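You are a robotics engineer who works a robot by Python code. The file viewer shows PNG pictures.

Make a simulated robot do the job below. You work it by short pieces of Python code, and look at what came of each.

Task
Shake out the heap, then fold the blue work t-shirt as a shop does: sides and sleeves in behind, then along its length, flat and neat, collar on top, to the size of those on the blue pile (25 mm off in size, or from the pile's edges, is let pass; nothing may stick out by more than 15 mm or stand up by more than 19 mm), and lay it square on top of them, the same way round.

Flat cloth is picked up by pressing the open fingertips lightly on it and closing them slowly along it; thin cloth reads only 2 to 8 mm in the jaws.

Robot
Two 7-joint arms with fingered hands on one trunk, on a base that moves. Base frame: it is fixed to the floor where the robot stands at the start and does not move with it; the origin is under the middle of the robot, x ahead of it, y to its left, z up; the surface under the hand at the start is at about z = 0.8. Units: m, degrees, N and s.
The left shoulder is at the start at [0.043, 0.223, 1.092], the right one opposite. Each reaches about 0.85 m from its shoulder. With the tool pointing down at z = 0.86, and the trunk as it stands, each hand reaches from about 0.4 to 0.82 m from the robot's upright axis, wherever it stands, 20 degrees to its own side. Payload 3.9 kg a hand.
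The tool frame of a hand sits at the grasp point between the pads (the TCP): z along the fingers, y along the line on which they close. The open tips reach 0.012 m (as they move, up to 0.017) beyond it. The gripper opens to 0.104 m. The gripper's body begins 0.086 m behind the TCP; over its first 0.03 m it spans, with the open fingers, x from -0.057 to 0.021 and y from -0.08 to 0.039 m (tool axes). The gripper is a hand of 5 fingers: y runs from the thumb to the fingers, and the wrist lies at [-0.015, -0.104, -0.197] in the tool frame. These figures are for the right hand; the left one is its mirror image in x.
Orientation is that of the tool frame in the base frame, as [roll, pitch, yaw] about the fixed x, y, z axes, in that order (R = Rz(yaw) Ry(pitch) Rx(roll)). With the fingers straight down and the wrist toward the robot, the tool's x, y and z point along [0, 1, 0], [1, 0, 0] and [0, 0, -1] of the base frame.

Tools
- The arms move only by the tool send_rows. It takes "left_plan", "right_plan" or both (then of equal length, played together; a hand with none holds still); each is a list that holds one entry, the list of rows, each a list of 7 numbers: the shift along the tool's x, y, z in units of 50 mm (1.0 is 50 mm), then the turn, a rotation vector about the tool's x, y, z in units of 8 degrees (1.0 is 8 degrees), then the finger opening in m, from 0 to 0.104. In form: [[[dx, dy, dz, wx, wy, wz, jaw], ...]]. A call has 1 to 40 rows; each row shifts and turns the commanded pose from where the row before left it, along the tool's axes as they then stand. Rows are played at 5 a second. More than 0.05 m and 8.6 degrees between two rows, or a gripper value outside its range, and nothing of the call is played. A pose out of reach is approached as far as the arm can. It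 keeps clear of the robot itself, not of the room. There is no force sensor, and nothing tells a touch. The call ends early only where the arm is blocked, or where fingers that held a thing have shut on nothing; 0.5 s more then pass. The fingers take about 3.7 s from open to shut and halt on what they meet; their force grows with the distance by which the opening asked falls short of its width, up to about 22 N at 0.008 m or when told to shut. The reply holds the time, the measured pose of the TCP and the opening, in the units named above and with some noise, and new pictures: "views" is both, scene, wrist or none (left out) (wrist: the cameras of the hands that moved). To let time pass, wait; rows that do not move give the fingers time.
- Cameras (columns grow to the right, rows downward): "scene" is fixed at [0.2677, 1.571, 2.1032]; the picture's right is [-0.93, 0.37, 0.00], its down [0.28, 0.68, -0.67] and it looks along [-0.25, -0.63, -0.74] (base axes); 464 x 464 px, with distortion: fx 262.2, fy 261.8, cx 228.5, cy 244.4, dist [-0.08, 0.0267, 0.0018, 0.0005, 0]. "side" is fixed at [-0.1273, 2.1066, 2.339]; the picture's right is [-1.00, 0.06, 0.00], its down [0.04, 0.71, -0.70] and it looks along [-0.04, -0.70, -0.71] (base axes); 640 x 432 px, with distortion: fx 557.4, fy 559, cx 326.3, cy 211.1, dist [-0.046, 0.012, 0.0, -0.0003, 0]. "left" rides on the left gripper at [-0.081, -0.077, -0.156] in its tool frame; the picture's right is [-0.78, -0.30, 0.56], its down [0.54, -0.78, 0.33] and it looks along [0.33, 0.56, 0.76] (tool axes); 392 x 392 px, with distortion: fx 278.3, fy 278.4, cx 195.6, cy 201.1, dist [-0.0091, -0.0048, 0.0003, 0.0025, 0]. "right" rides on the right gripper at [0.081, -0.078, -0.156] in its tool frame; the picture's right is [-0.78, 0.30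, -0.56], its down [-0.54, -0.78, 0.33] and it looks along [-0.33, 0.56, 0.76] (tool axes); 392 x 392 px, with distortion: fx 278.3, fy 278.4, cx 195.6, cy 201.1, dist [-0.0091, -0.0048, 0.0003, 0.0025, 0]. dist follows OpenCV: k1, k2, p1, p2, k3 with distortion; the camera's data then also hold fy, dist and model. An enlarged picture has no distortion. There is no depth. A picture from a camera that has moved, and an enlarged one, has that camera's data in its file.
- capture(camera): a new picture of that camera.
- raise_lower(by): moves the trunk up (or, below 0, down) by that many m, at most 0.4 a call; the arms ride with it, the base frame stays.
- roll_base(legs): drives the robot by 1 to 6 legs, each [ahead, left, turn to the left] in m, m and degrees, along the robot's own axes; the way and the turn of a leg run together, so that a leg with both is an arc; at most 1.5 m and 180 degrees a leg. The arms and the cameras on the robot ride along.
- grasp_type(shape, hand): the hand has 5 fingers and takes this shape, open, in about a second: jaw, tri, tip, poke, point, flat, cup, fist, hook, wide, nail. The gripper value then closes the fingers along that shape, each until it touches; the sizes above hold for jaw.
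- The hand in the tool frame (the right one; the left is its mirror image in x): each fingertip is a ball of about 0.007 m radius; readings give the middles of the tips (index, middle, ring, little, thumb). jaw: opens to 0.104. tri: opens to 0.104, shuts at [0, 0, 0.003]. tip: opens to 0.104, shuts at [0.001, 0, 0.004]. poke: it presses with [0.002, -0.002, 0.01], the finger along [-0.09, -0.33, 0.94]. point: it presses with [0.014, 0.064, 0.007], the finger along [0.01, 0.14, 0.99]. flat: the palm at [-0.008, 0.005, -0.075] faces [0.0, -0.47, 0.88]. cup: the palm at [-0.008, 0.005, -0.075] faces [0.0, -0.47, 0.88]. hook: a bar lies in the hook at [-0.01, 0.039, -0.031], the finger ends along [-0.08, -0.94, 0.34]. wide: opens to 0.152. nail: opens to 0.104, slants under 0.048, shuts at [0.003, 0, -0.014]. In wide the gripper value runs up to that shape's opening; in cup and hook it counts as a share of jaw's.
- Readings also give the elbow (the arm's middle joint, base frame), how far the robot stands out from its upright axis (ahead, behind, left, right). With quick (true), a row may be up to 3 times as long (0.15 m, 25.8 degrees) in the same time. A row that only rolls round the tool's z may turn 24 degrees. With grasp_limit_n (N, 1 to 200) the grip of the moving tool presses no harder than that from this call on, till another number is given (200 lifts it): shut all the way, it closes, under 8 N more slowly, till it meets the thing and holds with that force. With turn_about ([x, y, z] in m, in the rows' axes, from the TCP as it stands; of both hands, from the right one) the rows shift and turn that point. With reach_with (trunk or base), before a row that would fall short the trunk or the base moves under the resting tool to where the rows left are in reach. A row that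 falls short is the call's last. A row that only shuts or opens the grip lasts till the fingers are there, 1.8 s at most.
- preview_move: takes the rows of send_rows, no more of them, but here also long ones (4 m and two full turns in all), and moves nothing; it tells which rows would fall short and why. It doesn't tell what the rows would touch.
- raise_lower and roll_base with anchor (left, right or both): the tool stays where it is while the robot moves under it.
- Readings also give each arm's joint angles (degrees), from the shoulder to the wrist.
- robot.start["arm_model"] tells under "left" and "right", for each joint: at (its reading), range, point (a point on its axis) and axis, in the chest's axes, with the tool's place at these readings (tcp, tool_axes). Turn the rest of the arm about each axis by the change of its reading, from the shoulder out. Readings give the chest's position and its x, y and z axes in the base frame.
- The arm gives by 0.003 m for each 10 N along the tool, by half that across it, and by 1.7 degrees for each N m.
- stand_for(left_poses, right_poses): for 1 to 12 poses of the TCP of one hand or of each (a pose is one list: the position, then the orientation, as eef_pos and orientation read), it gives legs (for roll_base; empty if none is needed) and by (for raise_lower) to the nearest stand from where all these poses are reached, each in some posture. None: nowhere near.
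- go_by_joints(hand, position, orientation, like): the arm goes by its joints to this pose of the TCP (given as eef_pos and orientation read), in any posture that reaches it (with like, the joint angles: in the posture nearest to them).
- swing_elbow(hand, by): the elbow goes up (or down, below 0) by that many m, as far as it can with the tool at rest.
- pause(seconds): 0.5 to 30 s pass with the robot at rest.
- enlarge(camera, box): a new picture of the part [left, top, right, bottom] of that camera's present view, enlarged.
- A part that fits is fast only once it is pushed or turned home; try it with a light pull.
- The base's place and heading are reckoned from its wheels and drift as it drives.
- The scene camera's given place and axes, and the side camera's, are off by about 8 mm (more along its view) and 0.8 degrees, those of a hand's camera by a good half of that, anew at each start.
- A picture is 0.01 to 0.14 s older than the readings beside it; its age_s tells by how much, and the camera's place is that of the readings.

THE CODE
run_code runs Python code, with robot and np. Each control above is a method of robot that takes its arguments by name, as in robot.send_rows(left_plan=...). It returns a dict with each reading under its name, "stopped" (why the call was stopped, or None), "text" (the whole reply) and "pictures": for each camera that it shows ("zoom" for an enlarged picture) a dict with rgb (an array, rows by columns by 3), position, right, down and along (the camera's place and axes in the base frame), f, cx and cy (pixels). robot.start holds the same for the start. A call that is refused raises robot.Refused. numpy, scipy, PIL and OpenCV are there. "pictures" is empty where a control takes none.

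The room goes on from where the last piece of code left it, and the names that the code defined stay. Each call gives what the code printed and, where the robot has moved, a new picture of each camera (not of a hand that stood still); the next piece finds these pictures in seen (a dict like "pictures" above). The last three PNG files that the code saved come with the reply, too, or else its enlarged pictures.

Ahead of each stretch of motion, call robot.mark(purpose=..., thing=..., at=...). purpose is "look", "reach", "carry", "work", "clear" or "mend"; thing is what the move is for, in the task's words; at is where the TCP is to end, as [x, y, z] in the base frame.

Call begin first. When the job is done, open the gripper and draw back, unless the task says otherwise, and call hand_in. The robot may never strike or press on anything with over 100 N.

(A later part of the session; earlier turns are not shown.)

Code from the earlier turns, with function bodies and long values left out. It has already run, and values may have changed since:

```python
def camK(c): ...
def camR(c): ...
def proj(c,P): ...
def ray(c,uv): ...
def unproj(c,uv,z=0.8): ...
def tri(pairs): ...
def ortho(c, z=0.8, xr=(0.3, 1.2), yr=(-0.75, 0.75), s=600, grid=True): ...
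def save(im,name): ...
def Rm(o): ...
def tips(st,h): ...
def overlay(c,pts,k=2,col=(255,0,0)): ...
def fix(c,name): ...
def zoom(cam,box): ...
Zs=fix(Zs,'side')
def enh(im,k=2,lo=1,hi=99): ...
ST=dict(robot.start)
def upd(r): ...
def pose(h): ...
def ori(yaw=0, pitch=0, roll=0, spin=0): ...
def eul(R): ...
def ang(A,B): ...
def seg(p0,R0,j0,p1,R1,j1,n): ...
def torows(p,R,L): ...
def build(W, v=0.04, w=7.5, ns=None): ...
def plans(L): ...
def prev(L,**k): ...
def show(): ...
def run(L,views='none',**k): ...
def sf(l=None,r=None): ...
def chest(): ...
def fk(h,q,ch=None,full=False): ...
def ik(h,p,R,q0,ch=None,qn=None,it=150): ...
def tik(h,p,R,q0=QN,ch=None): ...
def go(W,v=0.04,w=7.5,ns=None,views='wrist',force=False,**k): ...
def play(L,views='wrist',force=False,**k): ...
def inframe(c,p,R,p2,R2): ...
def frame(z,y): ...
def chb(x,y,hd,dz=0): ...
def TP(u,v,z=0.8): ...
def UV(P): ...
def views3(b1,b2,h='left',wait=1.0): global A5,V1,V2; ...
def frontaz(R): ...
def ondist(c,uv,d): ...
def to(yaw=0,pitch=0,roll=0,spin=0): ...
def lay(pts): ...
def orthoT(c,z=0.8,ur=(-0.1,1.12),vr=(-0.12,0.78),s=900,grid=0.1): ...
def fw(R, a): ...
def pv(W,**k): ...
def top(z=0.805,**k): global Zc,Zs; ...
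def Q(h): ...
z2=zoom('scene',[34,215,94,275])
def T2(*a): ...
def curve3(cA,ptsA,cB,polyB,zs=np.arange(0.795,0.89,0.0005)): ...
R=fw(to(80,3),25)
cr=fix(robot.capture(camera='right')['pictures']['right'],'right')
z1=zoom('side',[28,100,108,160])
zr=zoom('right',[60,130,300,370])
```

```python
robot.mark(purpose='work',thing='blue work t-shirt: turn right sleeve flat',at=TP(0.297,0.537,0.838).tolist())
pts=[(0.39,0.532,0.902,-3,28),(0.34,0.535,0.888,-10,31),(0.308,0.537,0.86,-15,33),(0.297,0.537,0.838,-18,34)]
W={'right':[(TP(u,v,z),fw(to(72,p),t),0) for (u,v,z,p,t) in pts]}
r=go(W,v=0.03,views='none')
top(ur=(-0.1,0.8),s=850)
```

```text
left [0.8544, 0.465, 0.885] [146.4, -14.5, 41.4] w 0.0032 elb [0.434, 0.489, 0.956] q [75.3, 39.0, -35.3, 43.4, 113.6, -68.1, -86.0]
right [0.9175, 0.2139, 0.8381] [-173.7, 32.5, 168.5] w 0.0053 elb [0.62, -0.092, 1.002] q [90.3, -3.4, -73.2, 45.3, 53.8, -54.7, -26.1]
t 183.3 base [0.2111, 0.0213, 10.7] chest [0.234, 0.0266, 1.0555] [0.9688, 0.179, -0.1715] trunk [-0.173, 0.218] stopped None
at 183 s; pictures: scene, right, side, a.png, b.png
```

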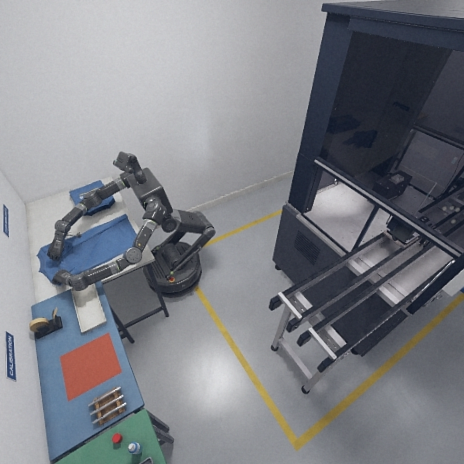

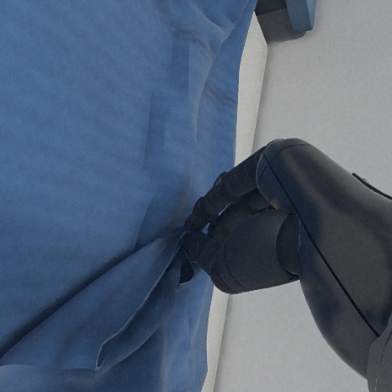

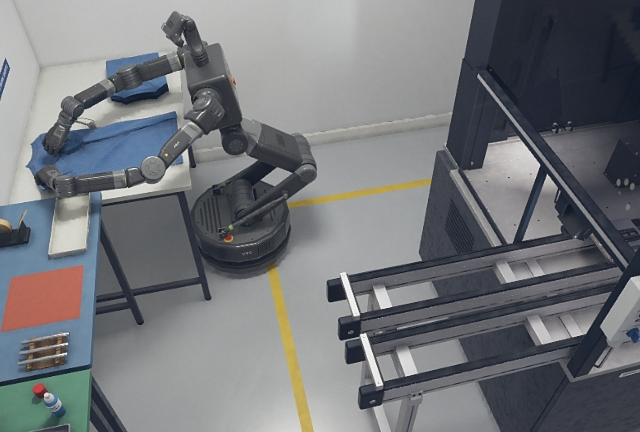

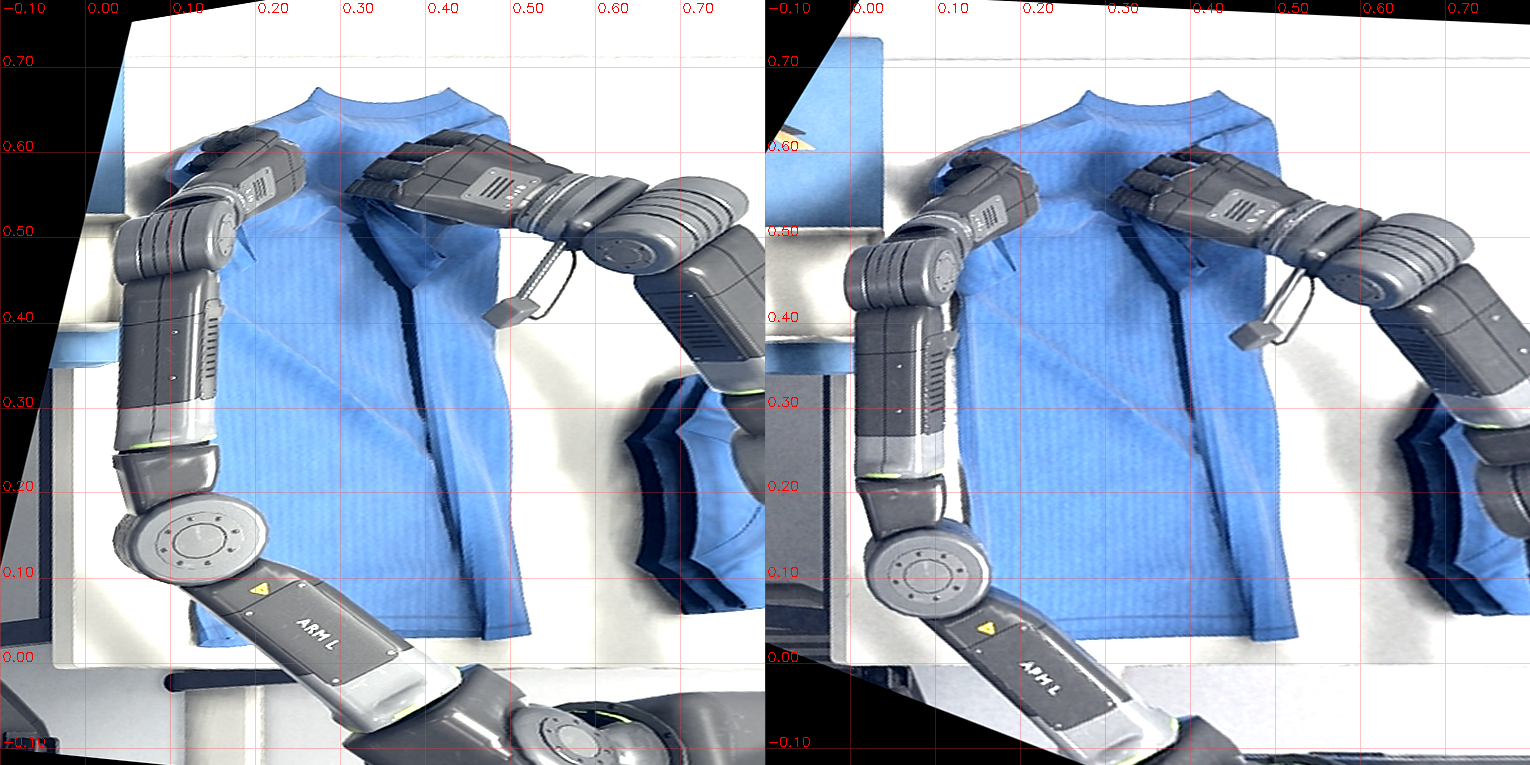

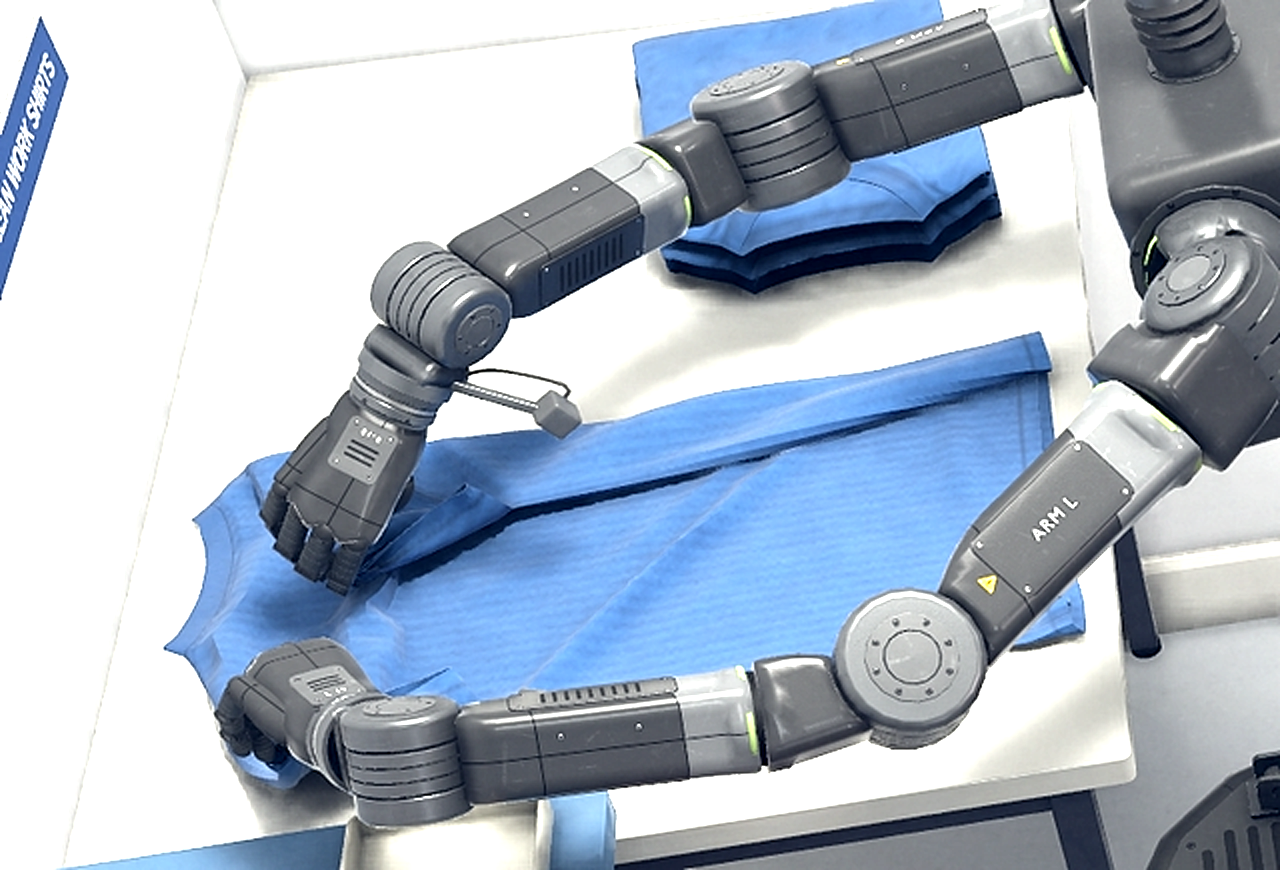

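```python
z1=zoom('side',[48,112,118,165]); z2=zoom('scene',[44,220,104,280]); cr=fix(robot.capture(camera='right')['pictures']['right'],'right')
save(enh(z1['rgb']),'a.png'); save(enh(z2['rgb']),'b.png'); save(enh(cr['rgb']),'c.png')
```

```text
at 184 s; pictures: a.png, b.png, c.png
```

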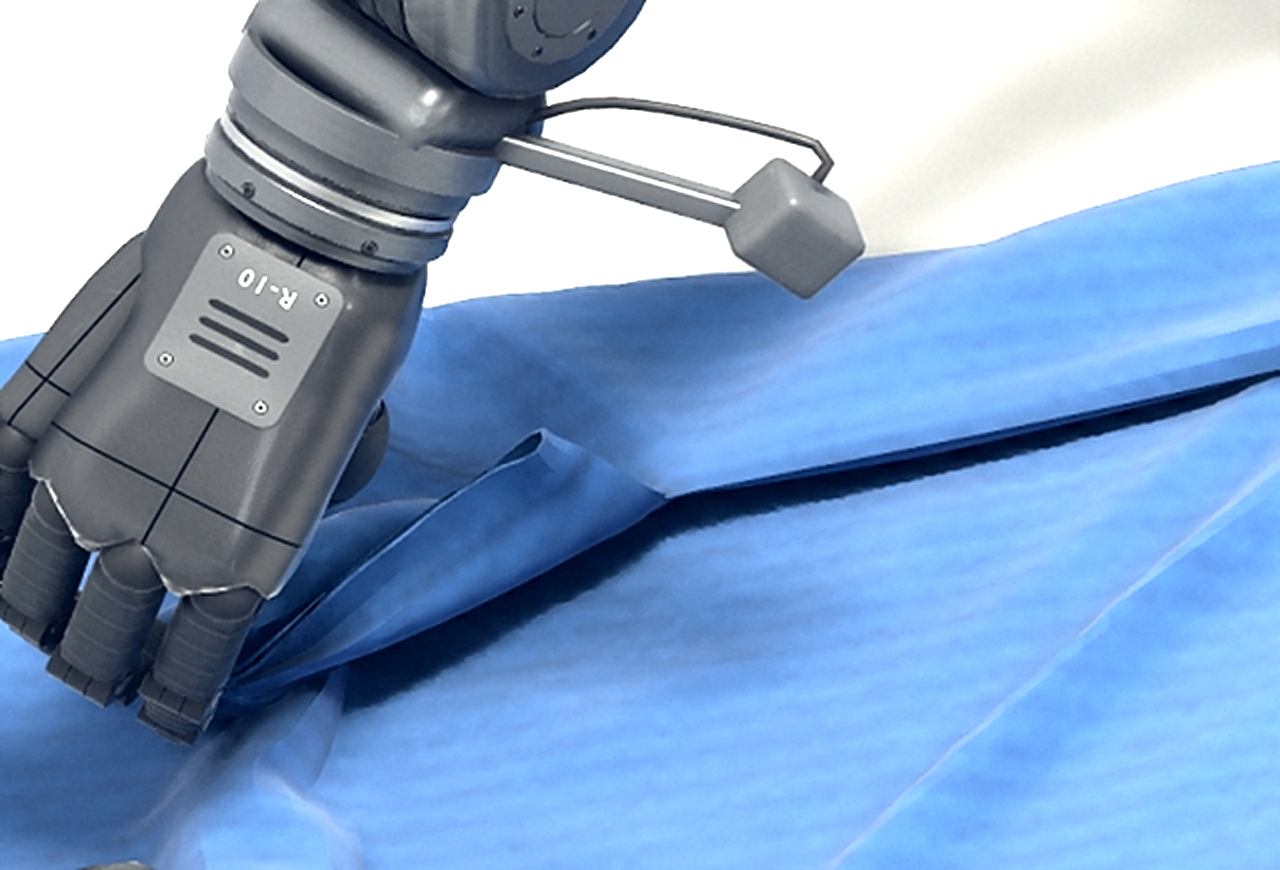

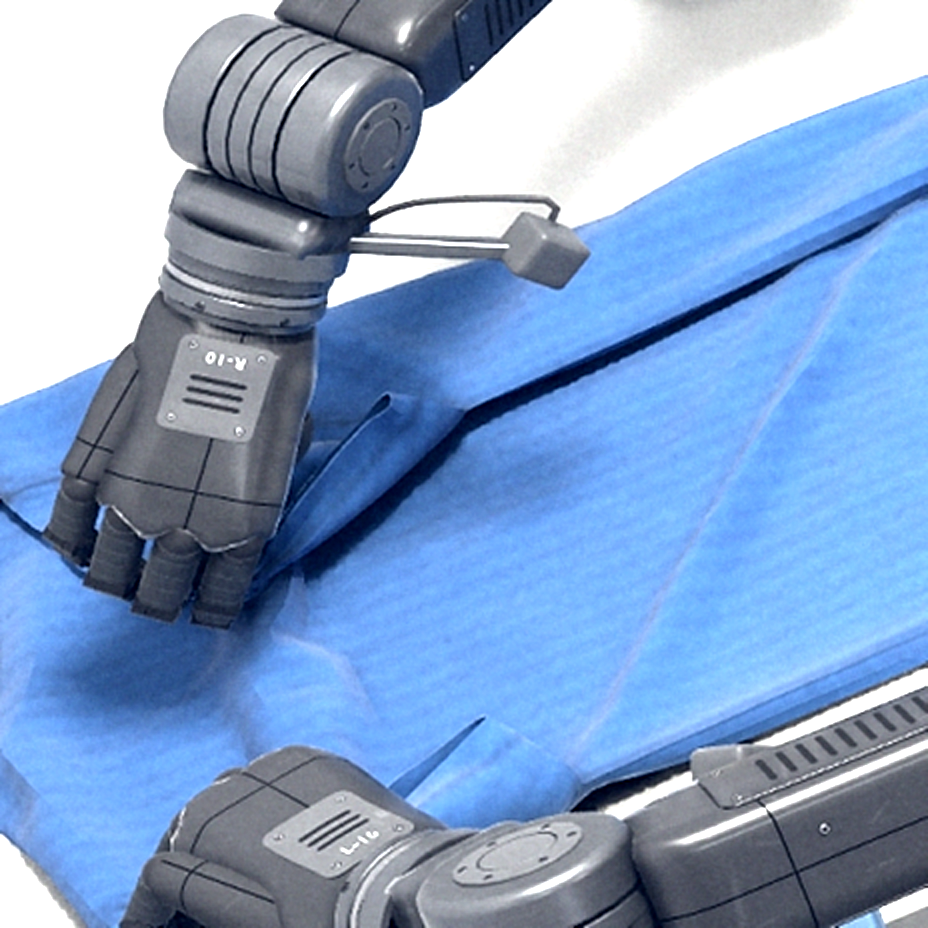

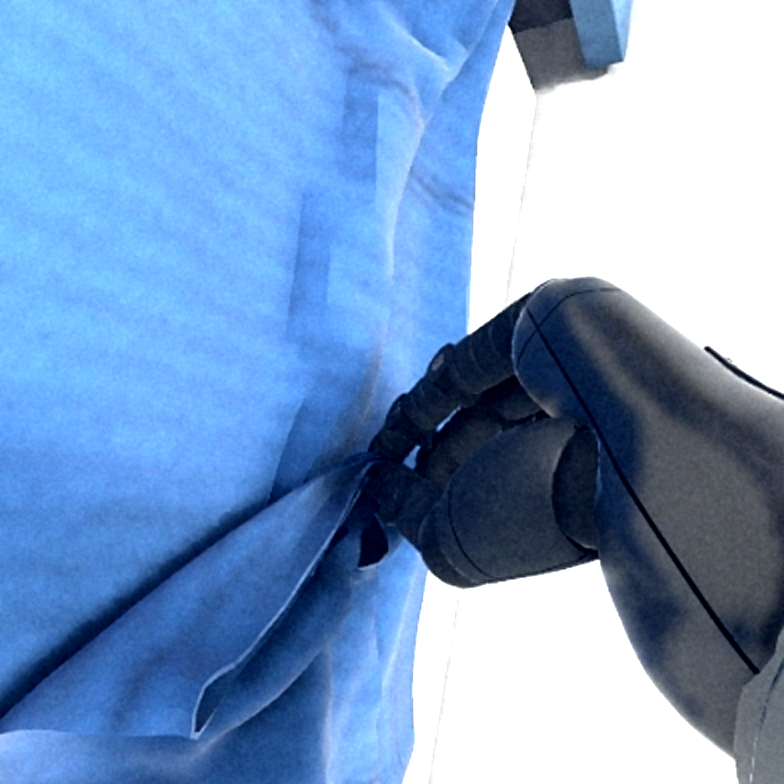

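```python
T2((z1,(540,430)),(z2,(387,393)),(cr,(195,738)))
T2((z1,(668,497)),(z2,(467,410)),(cr,(-5,735)))
print(UV(tips(ST,'right')).round(3))
T2((z2,(484,717)),(Zs,(450,668)))
```

```text
[0.343 0.45  0.861] [array([ 2.9, -1.3]), array([1.8, 3.8]), array([6.3, 6.8])]
[0.346 0.427 0.835] [array([-1. , -4.7]), array([1.6, 3.3]), array([-0.5,  1.7])]
[[0.284 0.541 0.831]
 [0.299 0.548 0.843]
 [0.302 0.561 0.853]
 [0.301 0.567 0.87 ]
 [0.296 0.538 0.839]]
[0.145 0.45  0.85 ] [array([-1.7,  2.8]), array([ 1.4, -1.2])]
at 184 s; pictures: none, as the robot has not moved
```

```python
robot.mark(purpose='work',thing='blue work t-shirt: ease right sleeve down',at=TP(0.322,0.522,0.829).tolist())
r=go({'right':[(TP(0.322,0.522,0.829),fw(to(78,-26),30),0)]},v=0.012,views='none')
top(ur=(-0.1,0.8),s=850)
z1=zoom('side',[48,112,118,165]); save(enh(z1['rgb']),'b.png')
```

```text
left [0.8543, 0.4652, 0.8852] [146.4, -14.5, 41.3] w 0.0032 elb [0.434, 0.49, 0.955] q [75.3, 39.1, -35.3, 43.7, 113.6, -68.1, -85.8]
right [0.9065, 0.1875, 0.8283] [-160.9, 29.1, 176.3] w 0.0053 elb [0.62, -0.081, 1.021] q [94.4, -5.2, -80.2, 40.4, 63.0, -62.2, -32.0]
t 185.1 base [0.2111, 0.0214, 10.7] chest [0.2343, 0.0268, 1.0545] [0.9686, 0.179, -0.1728] trunk [-0.173, 0.218] stopped None
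at 186 s; pictures: scene, right, side, a.png, b.png
```

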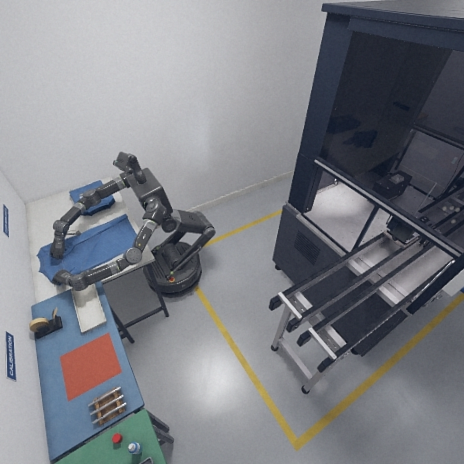

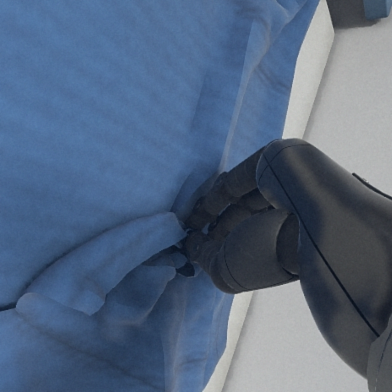

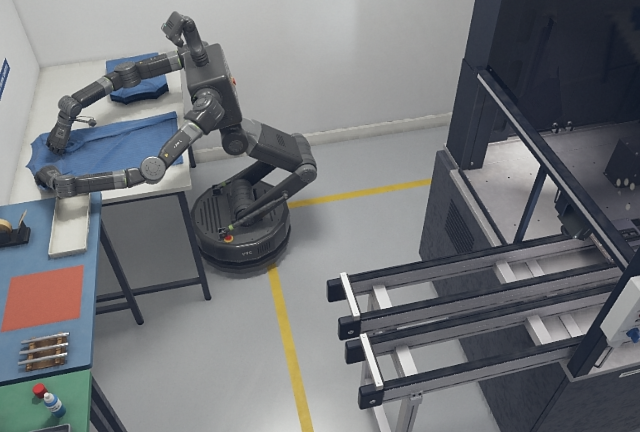

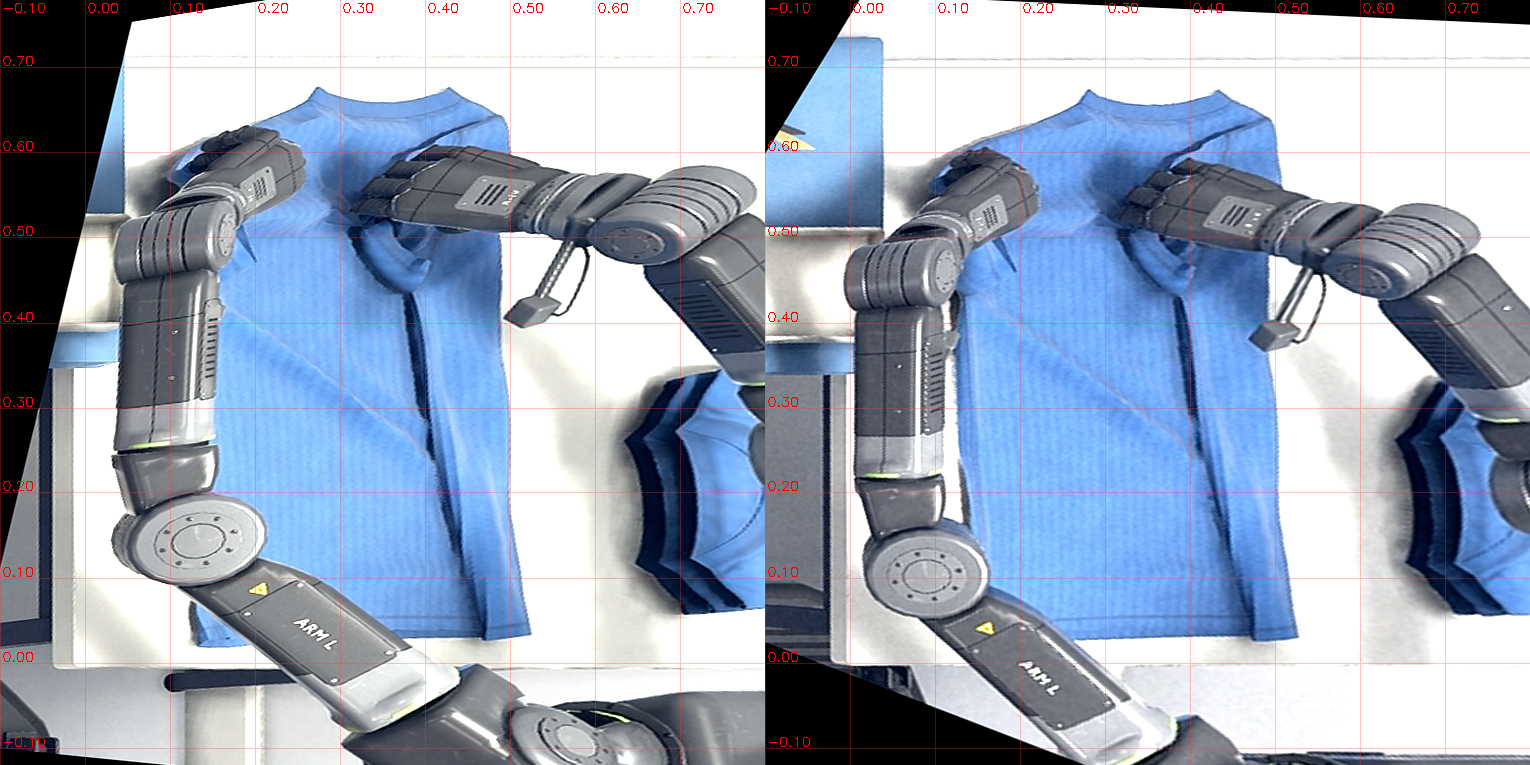

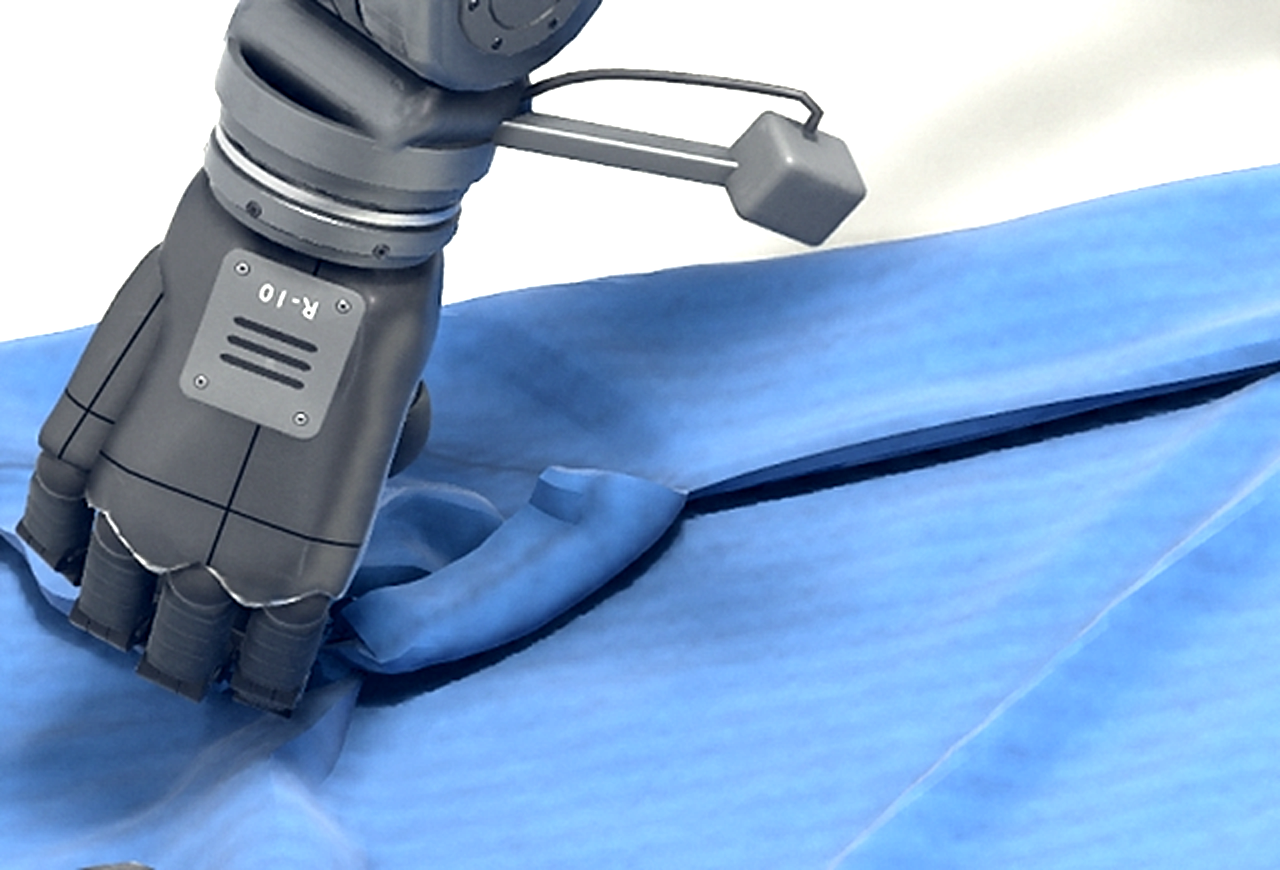

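```python
robot.mark(purpose='clear',thing='blue work t-shirt: right sleeve',at=TP(0.42,0.50,0.93).tolist())
W={'right':[(TP(0.30,0.533,0.836),fw(to(72,-24),34),0),(TP(0.29,0.53,0.835),None,0.022),(TP(0.262,0.515,0.84),fw(to(70,-18),35),0.035),(TP(0.275,0.505,0.885),fw(to(65,-10),32),0.045),(TP(0.42,0.49,0.935),fw(to(55,5),22),0.05)]}
r=go(W,v=[0.02,0.02,0.02,0.03,0.045],ns=[2,2,2,2,3],views='none')
top(ur=(-0.1,0.8),s=850)
z1=zoom('side',[38,108,118,168]); save(enh(z1['rgb']),'b.png')
```

```text
left [0.8543, 0.4655, 0.8849] [146.4, -14.5, 41.4] w 0.0032 elb [0.434, 0.489, 0.956] q [75.4, 39.0, -35.3, 43.3, 113.7, -68.3, -86.1]
right [0.8918, 0.0845, 0.9353] [162.0, 17.8, 153.2] w 0.0493 elb [0.621, -0.289, 1.019] q [92.7, 31.7, -71.2, 82.9, 72.2, -47.7, -10.2]
t 188.6 base [0.2111, 0.0214, 10.7] chest [0.2343, 0.026, 1.0547] [0.9686, 0.1792, -0.1725] trunk [-0.173, 0.218] stopped None
at 189 s; pictures: scene, right, side, a.png, b.png
```

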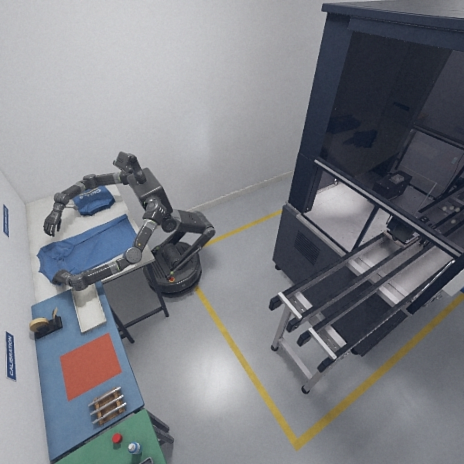

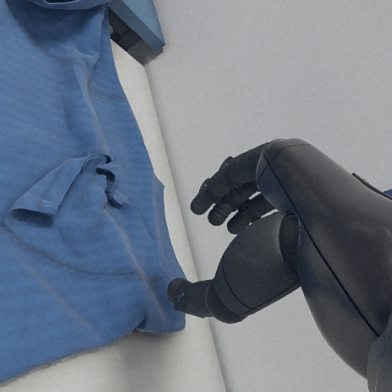

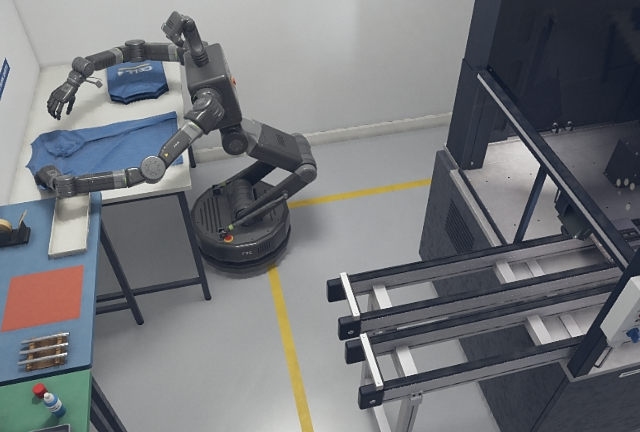

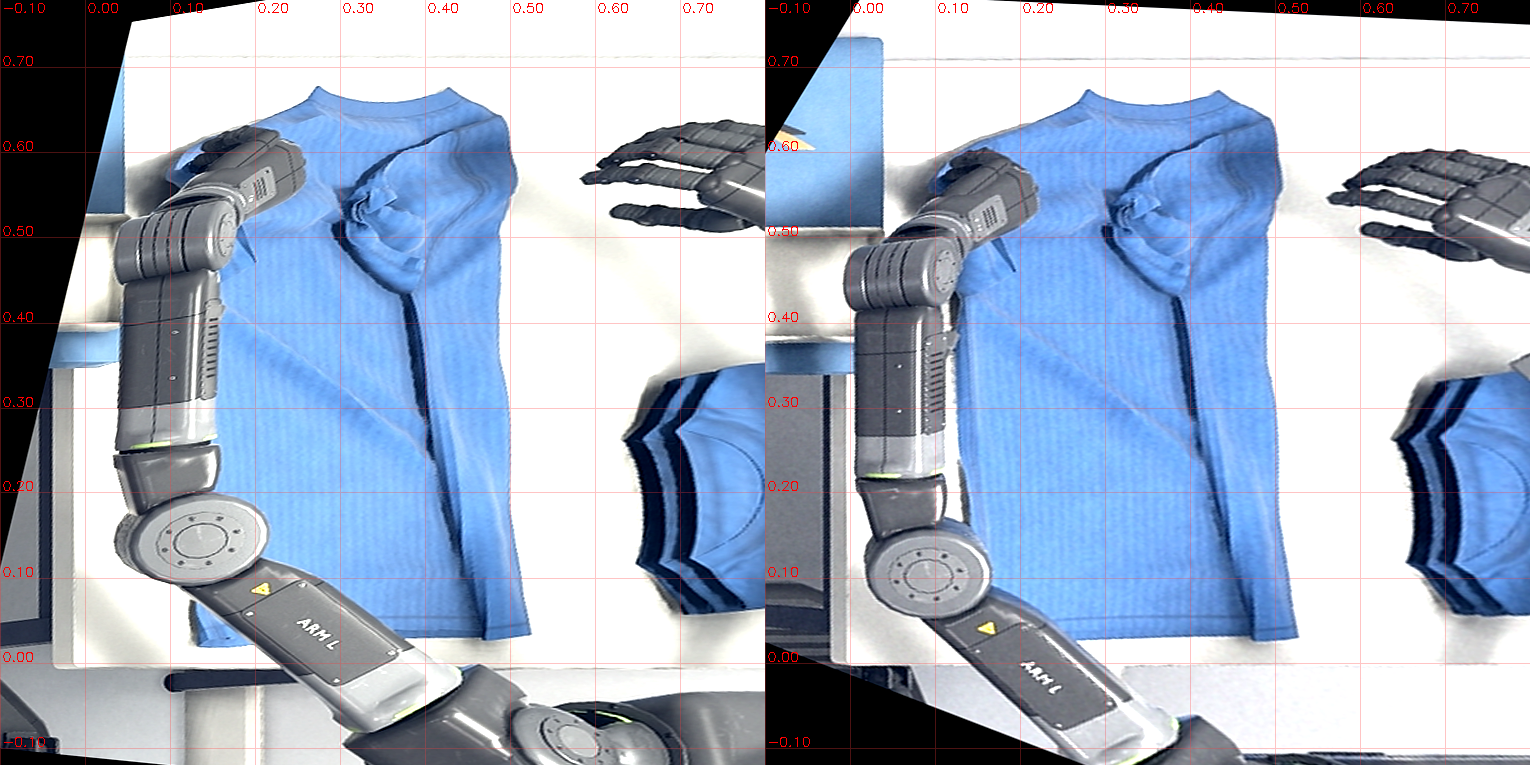

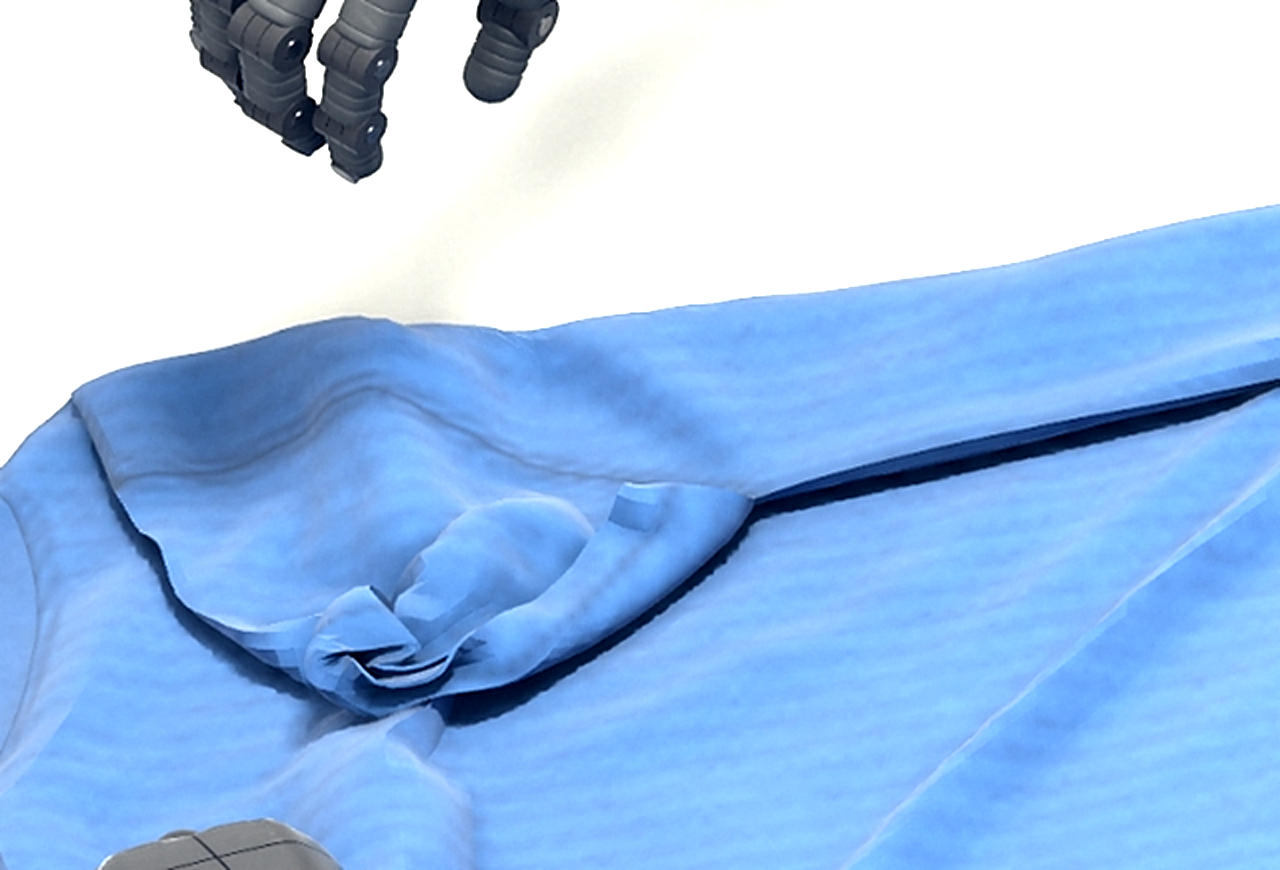

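```python
z2=zoom('scene',[40,218,100,278]); zr=zoom('right',[0,110,200,310]); cr=fix(robot.capture(camera='right')['pictures']['right'],'right')
save(enh(z2['rgb']),'b.png'); save(enh(zr['rgb']),'c.png')
save(np.hstack([orthoT(c,0.825,ur=(0.22,0.55),vr=(0.35,0.70),s=1550,grid=0.05) for c in (cr,z1,z2)]),'a.png')
```

```text
at 189 s; pictures: b.png, c.png, a.png
```

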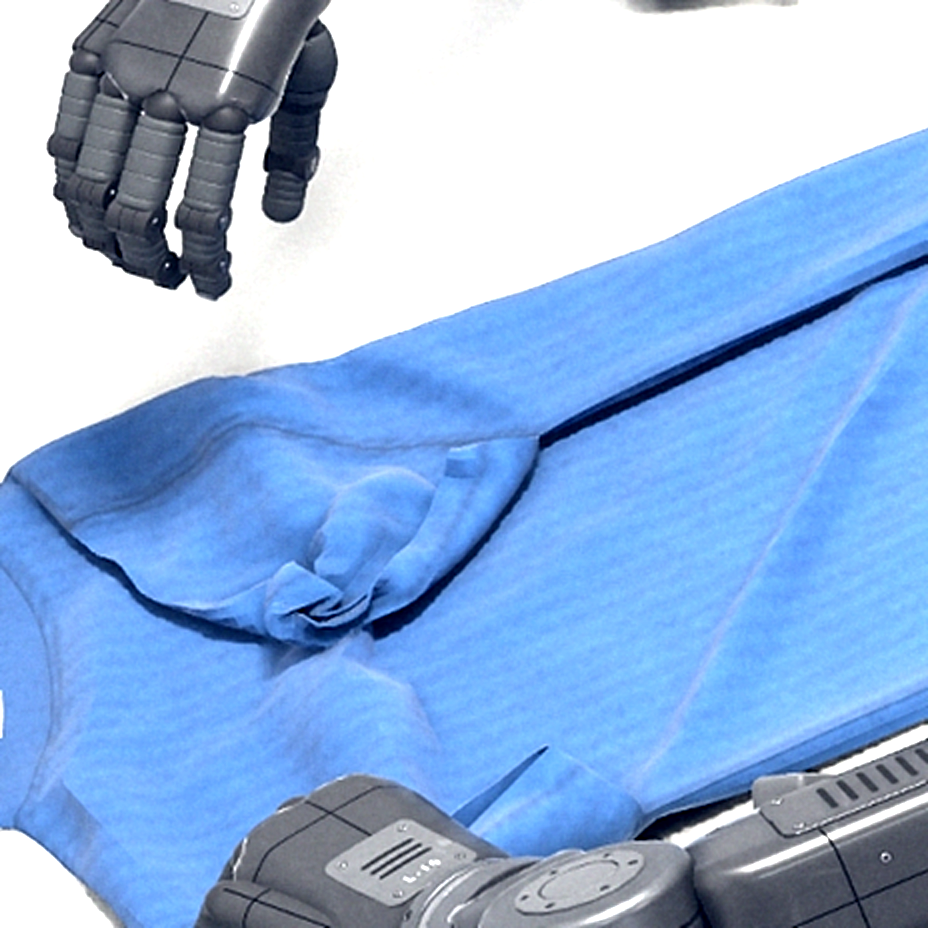

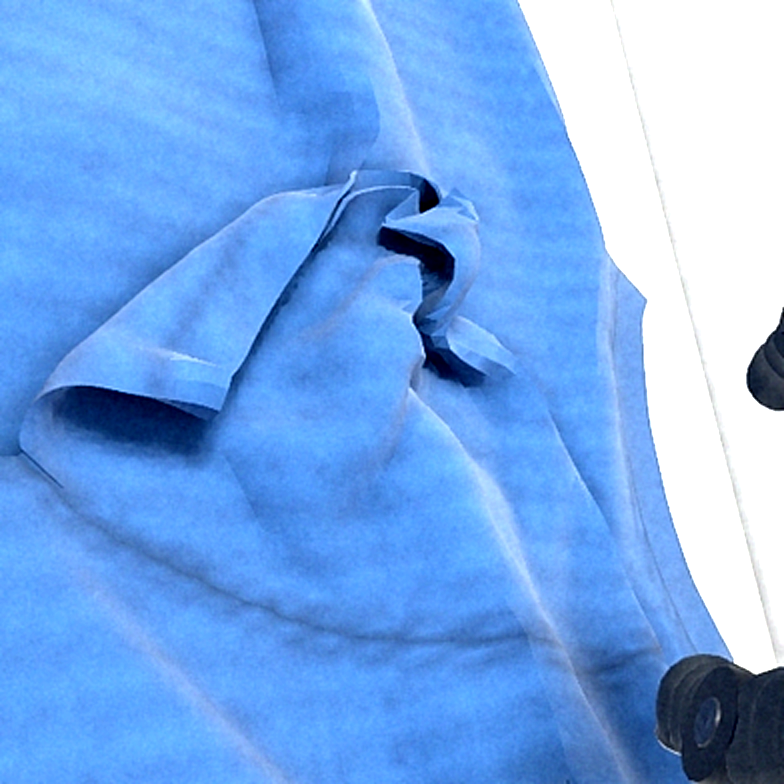

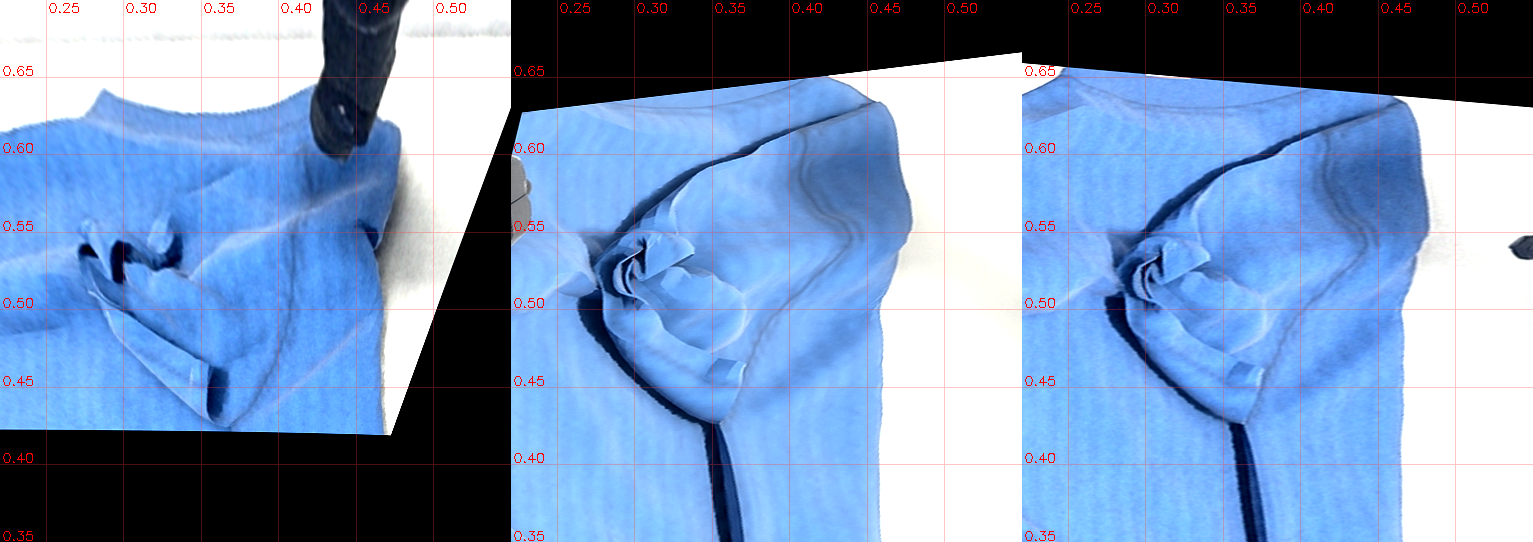

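```python
z1=zoom('side',[120,100,195,156]); z2=zoom('scene',[88,200,140,252])
save(enh(z1['rgb']),'a.png'); save(enh(z2['rgb']),'b.png')
z3=zoom('side',[25,150,125,215]); save(enh(z3['rgb']),'c.png')
```

```text
at 189 s; pictures: a.png, b.png, c.png
```

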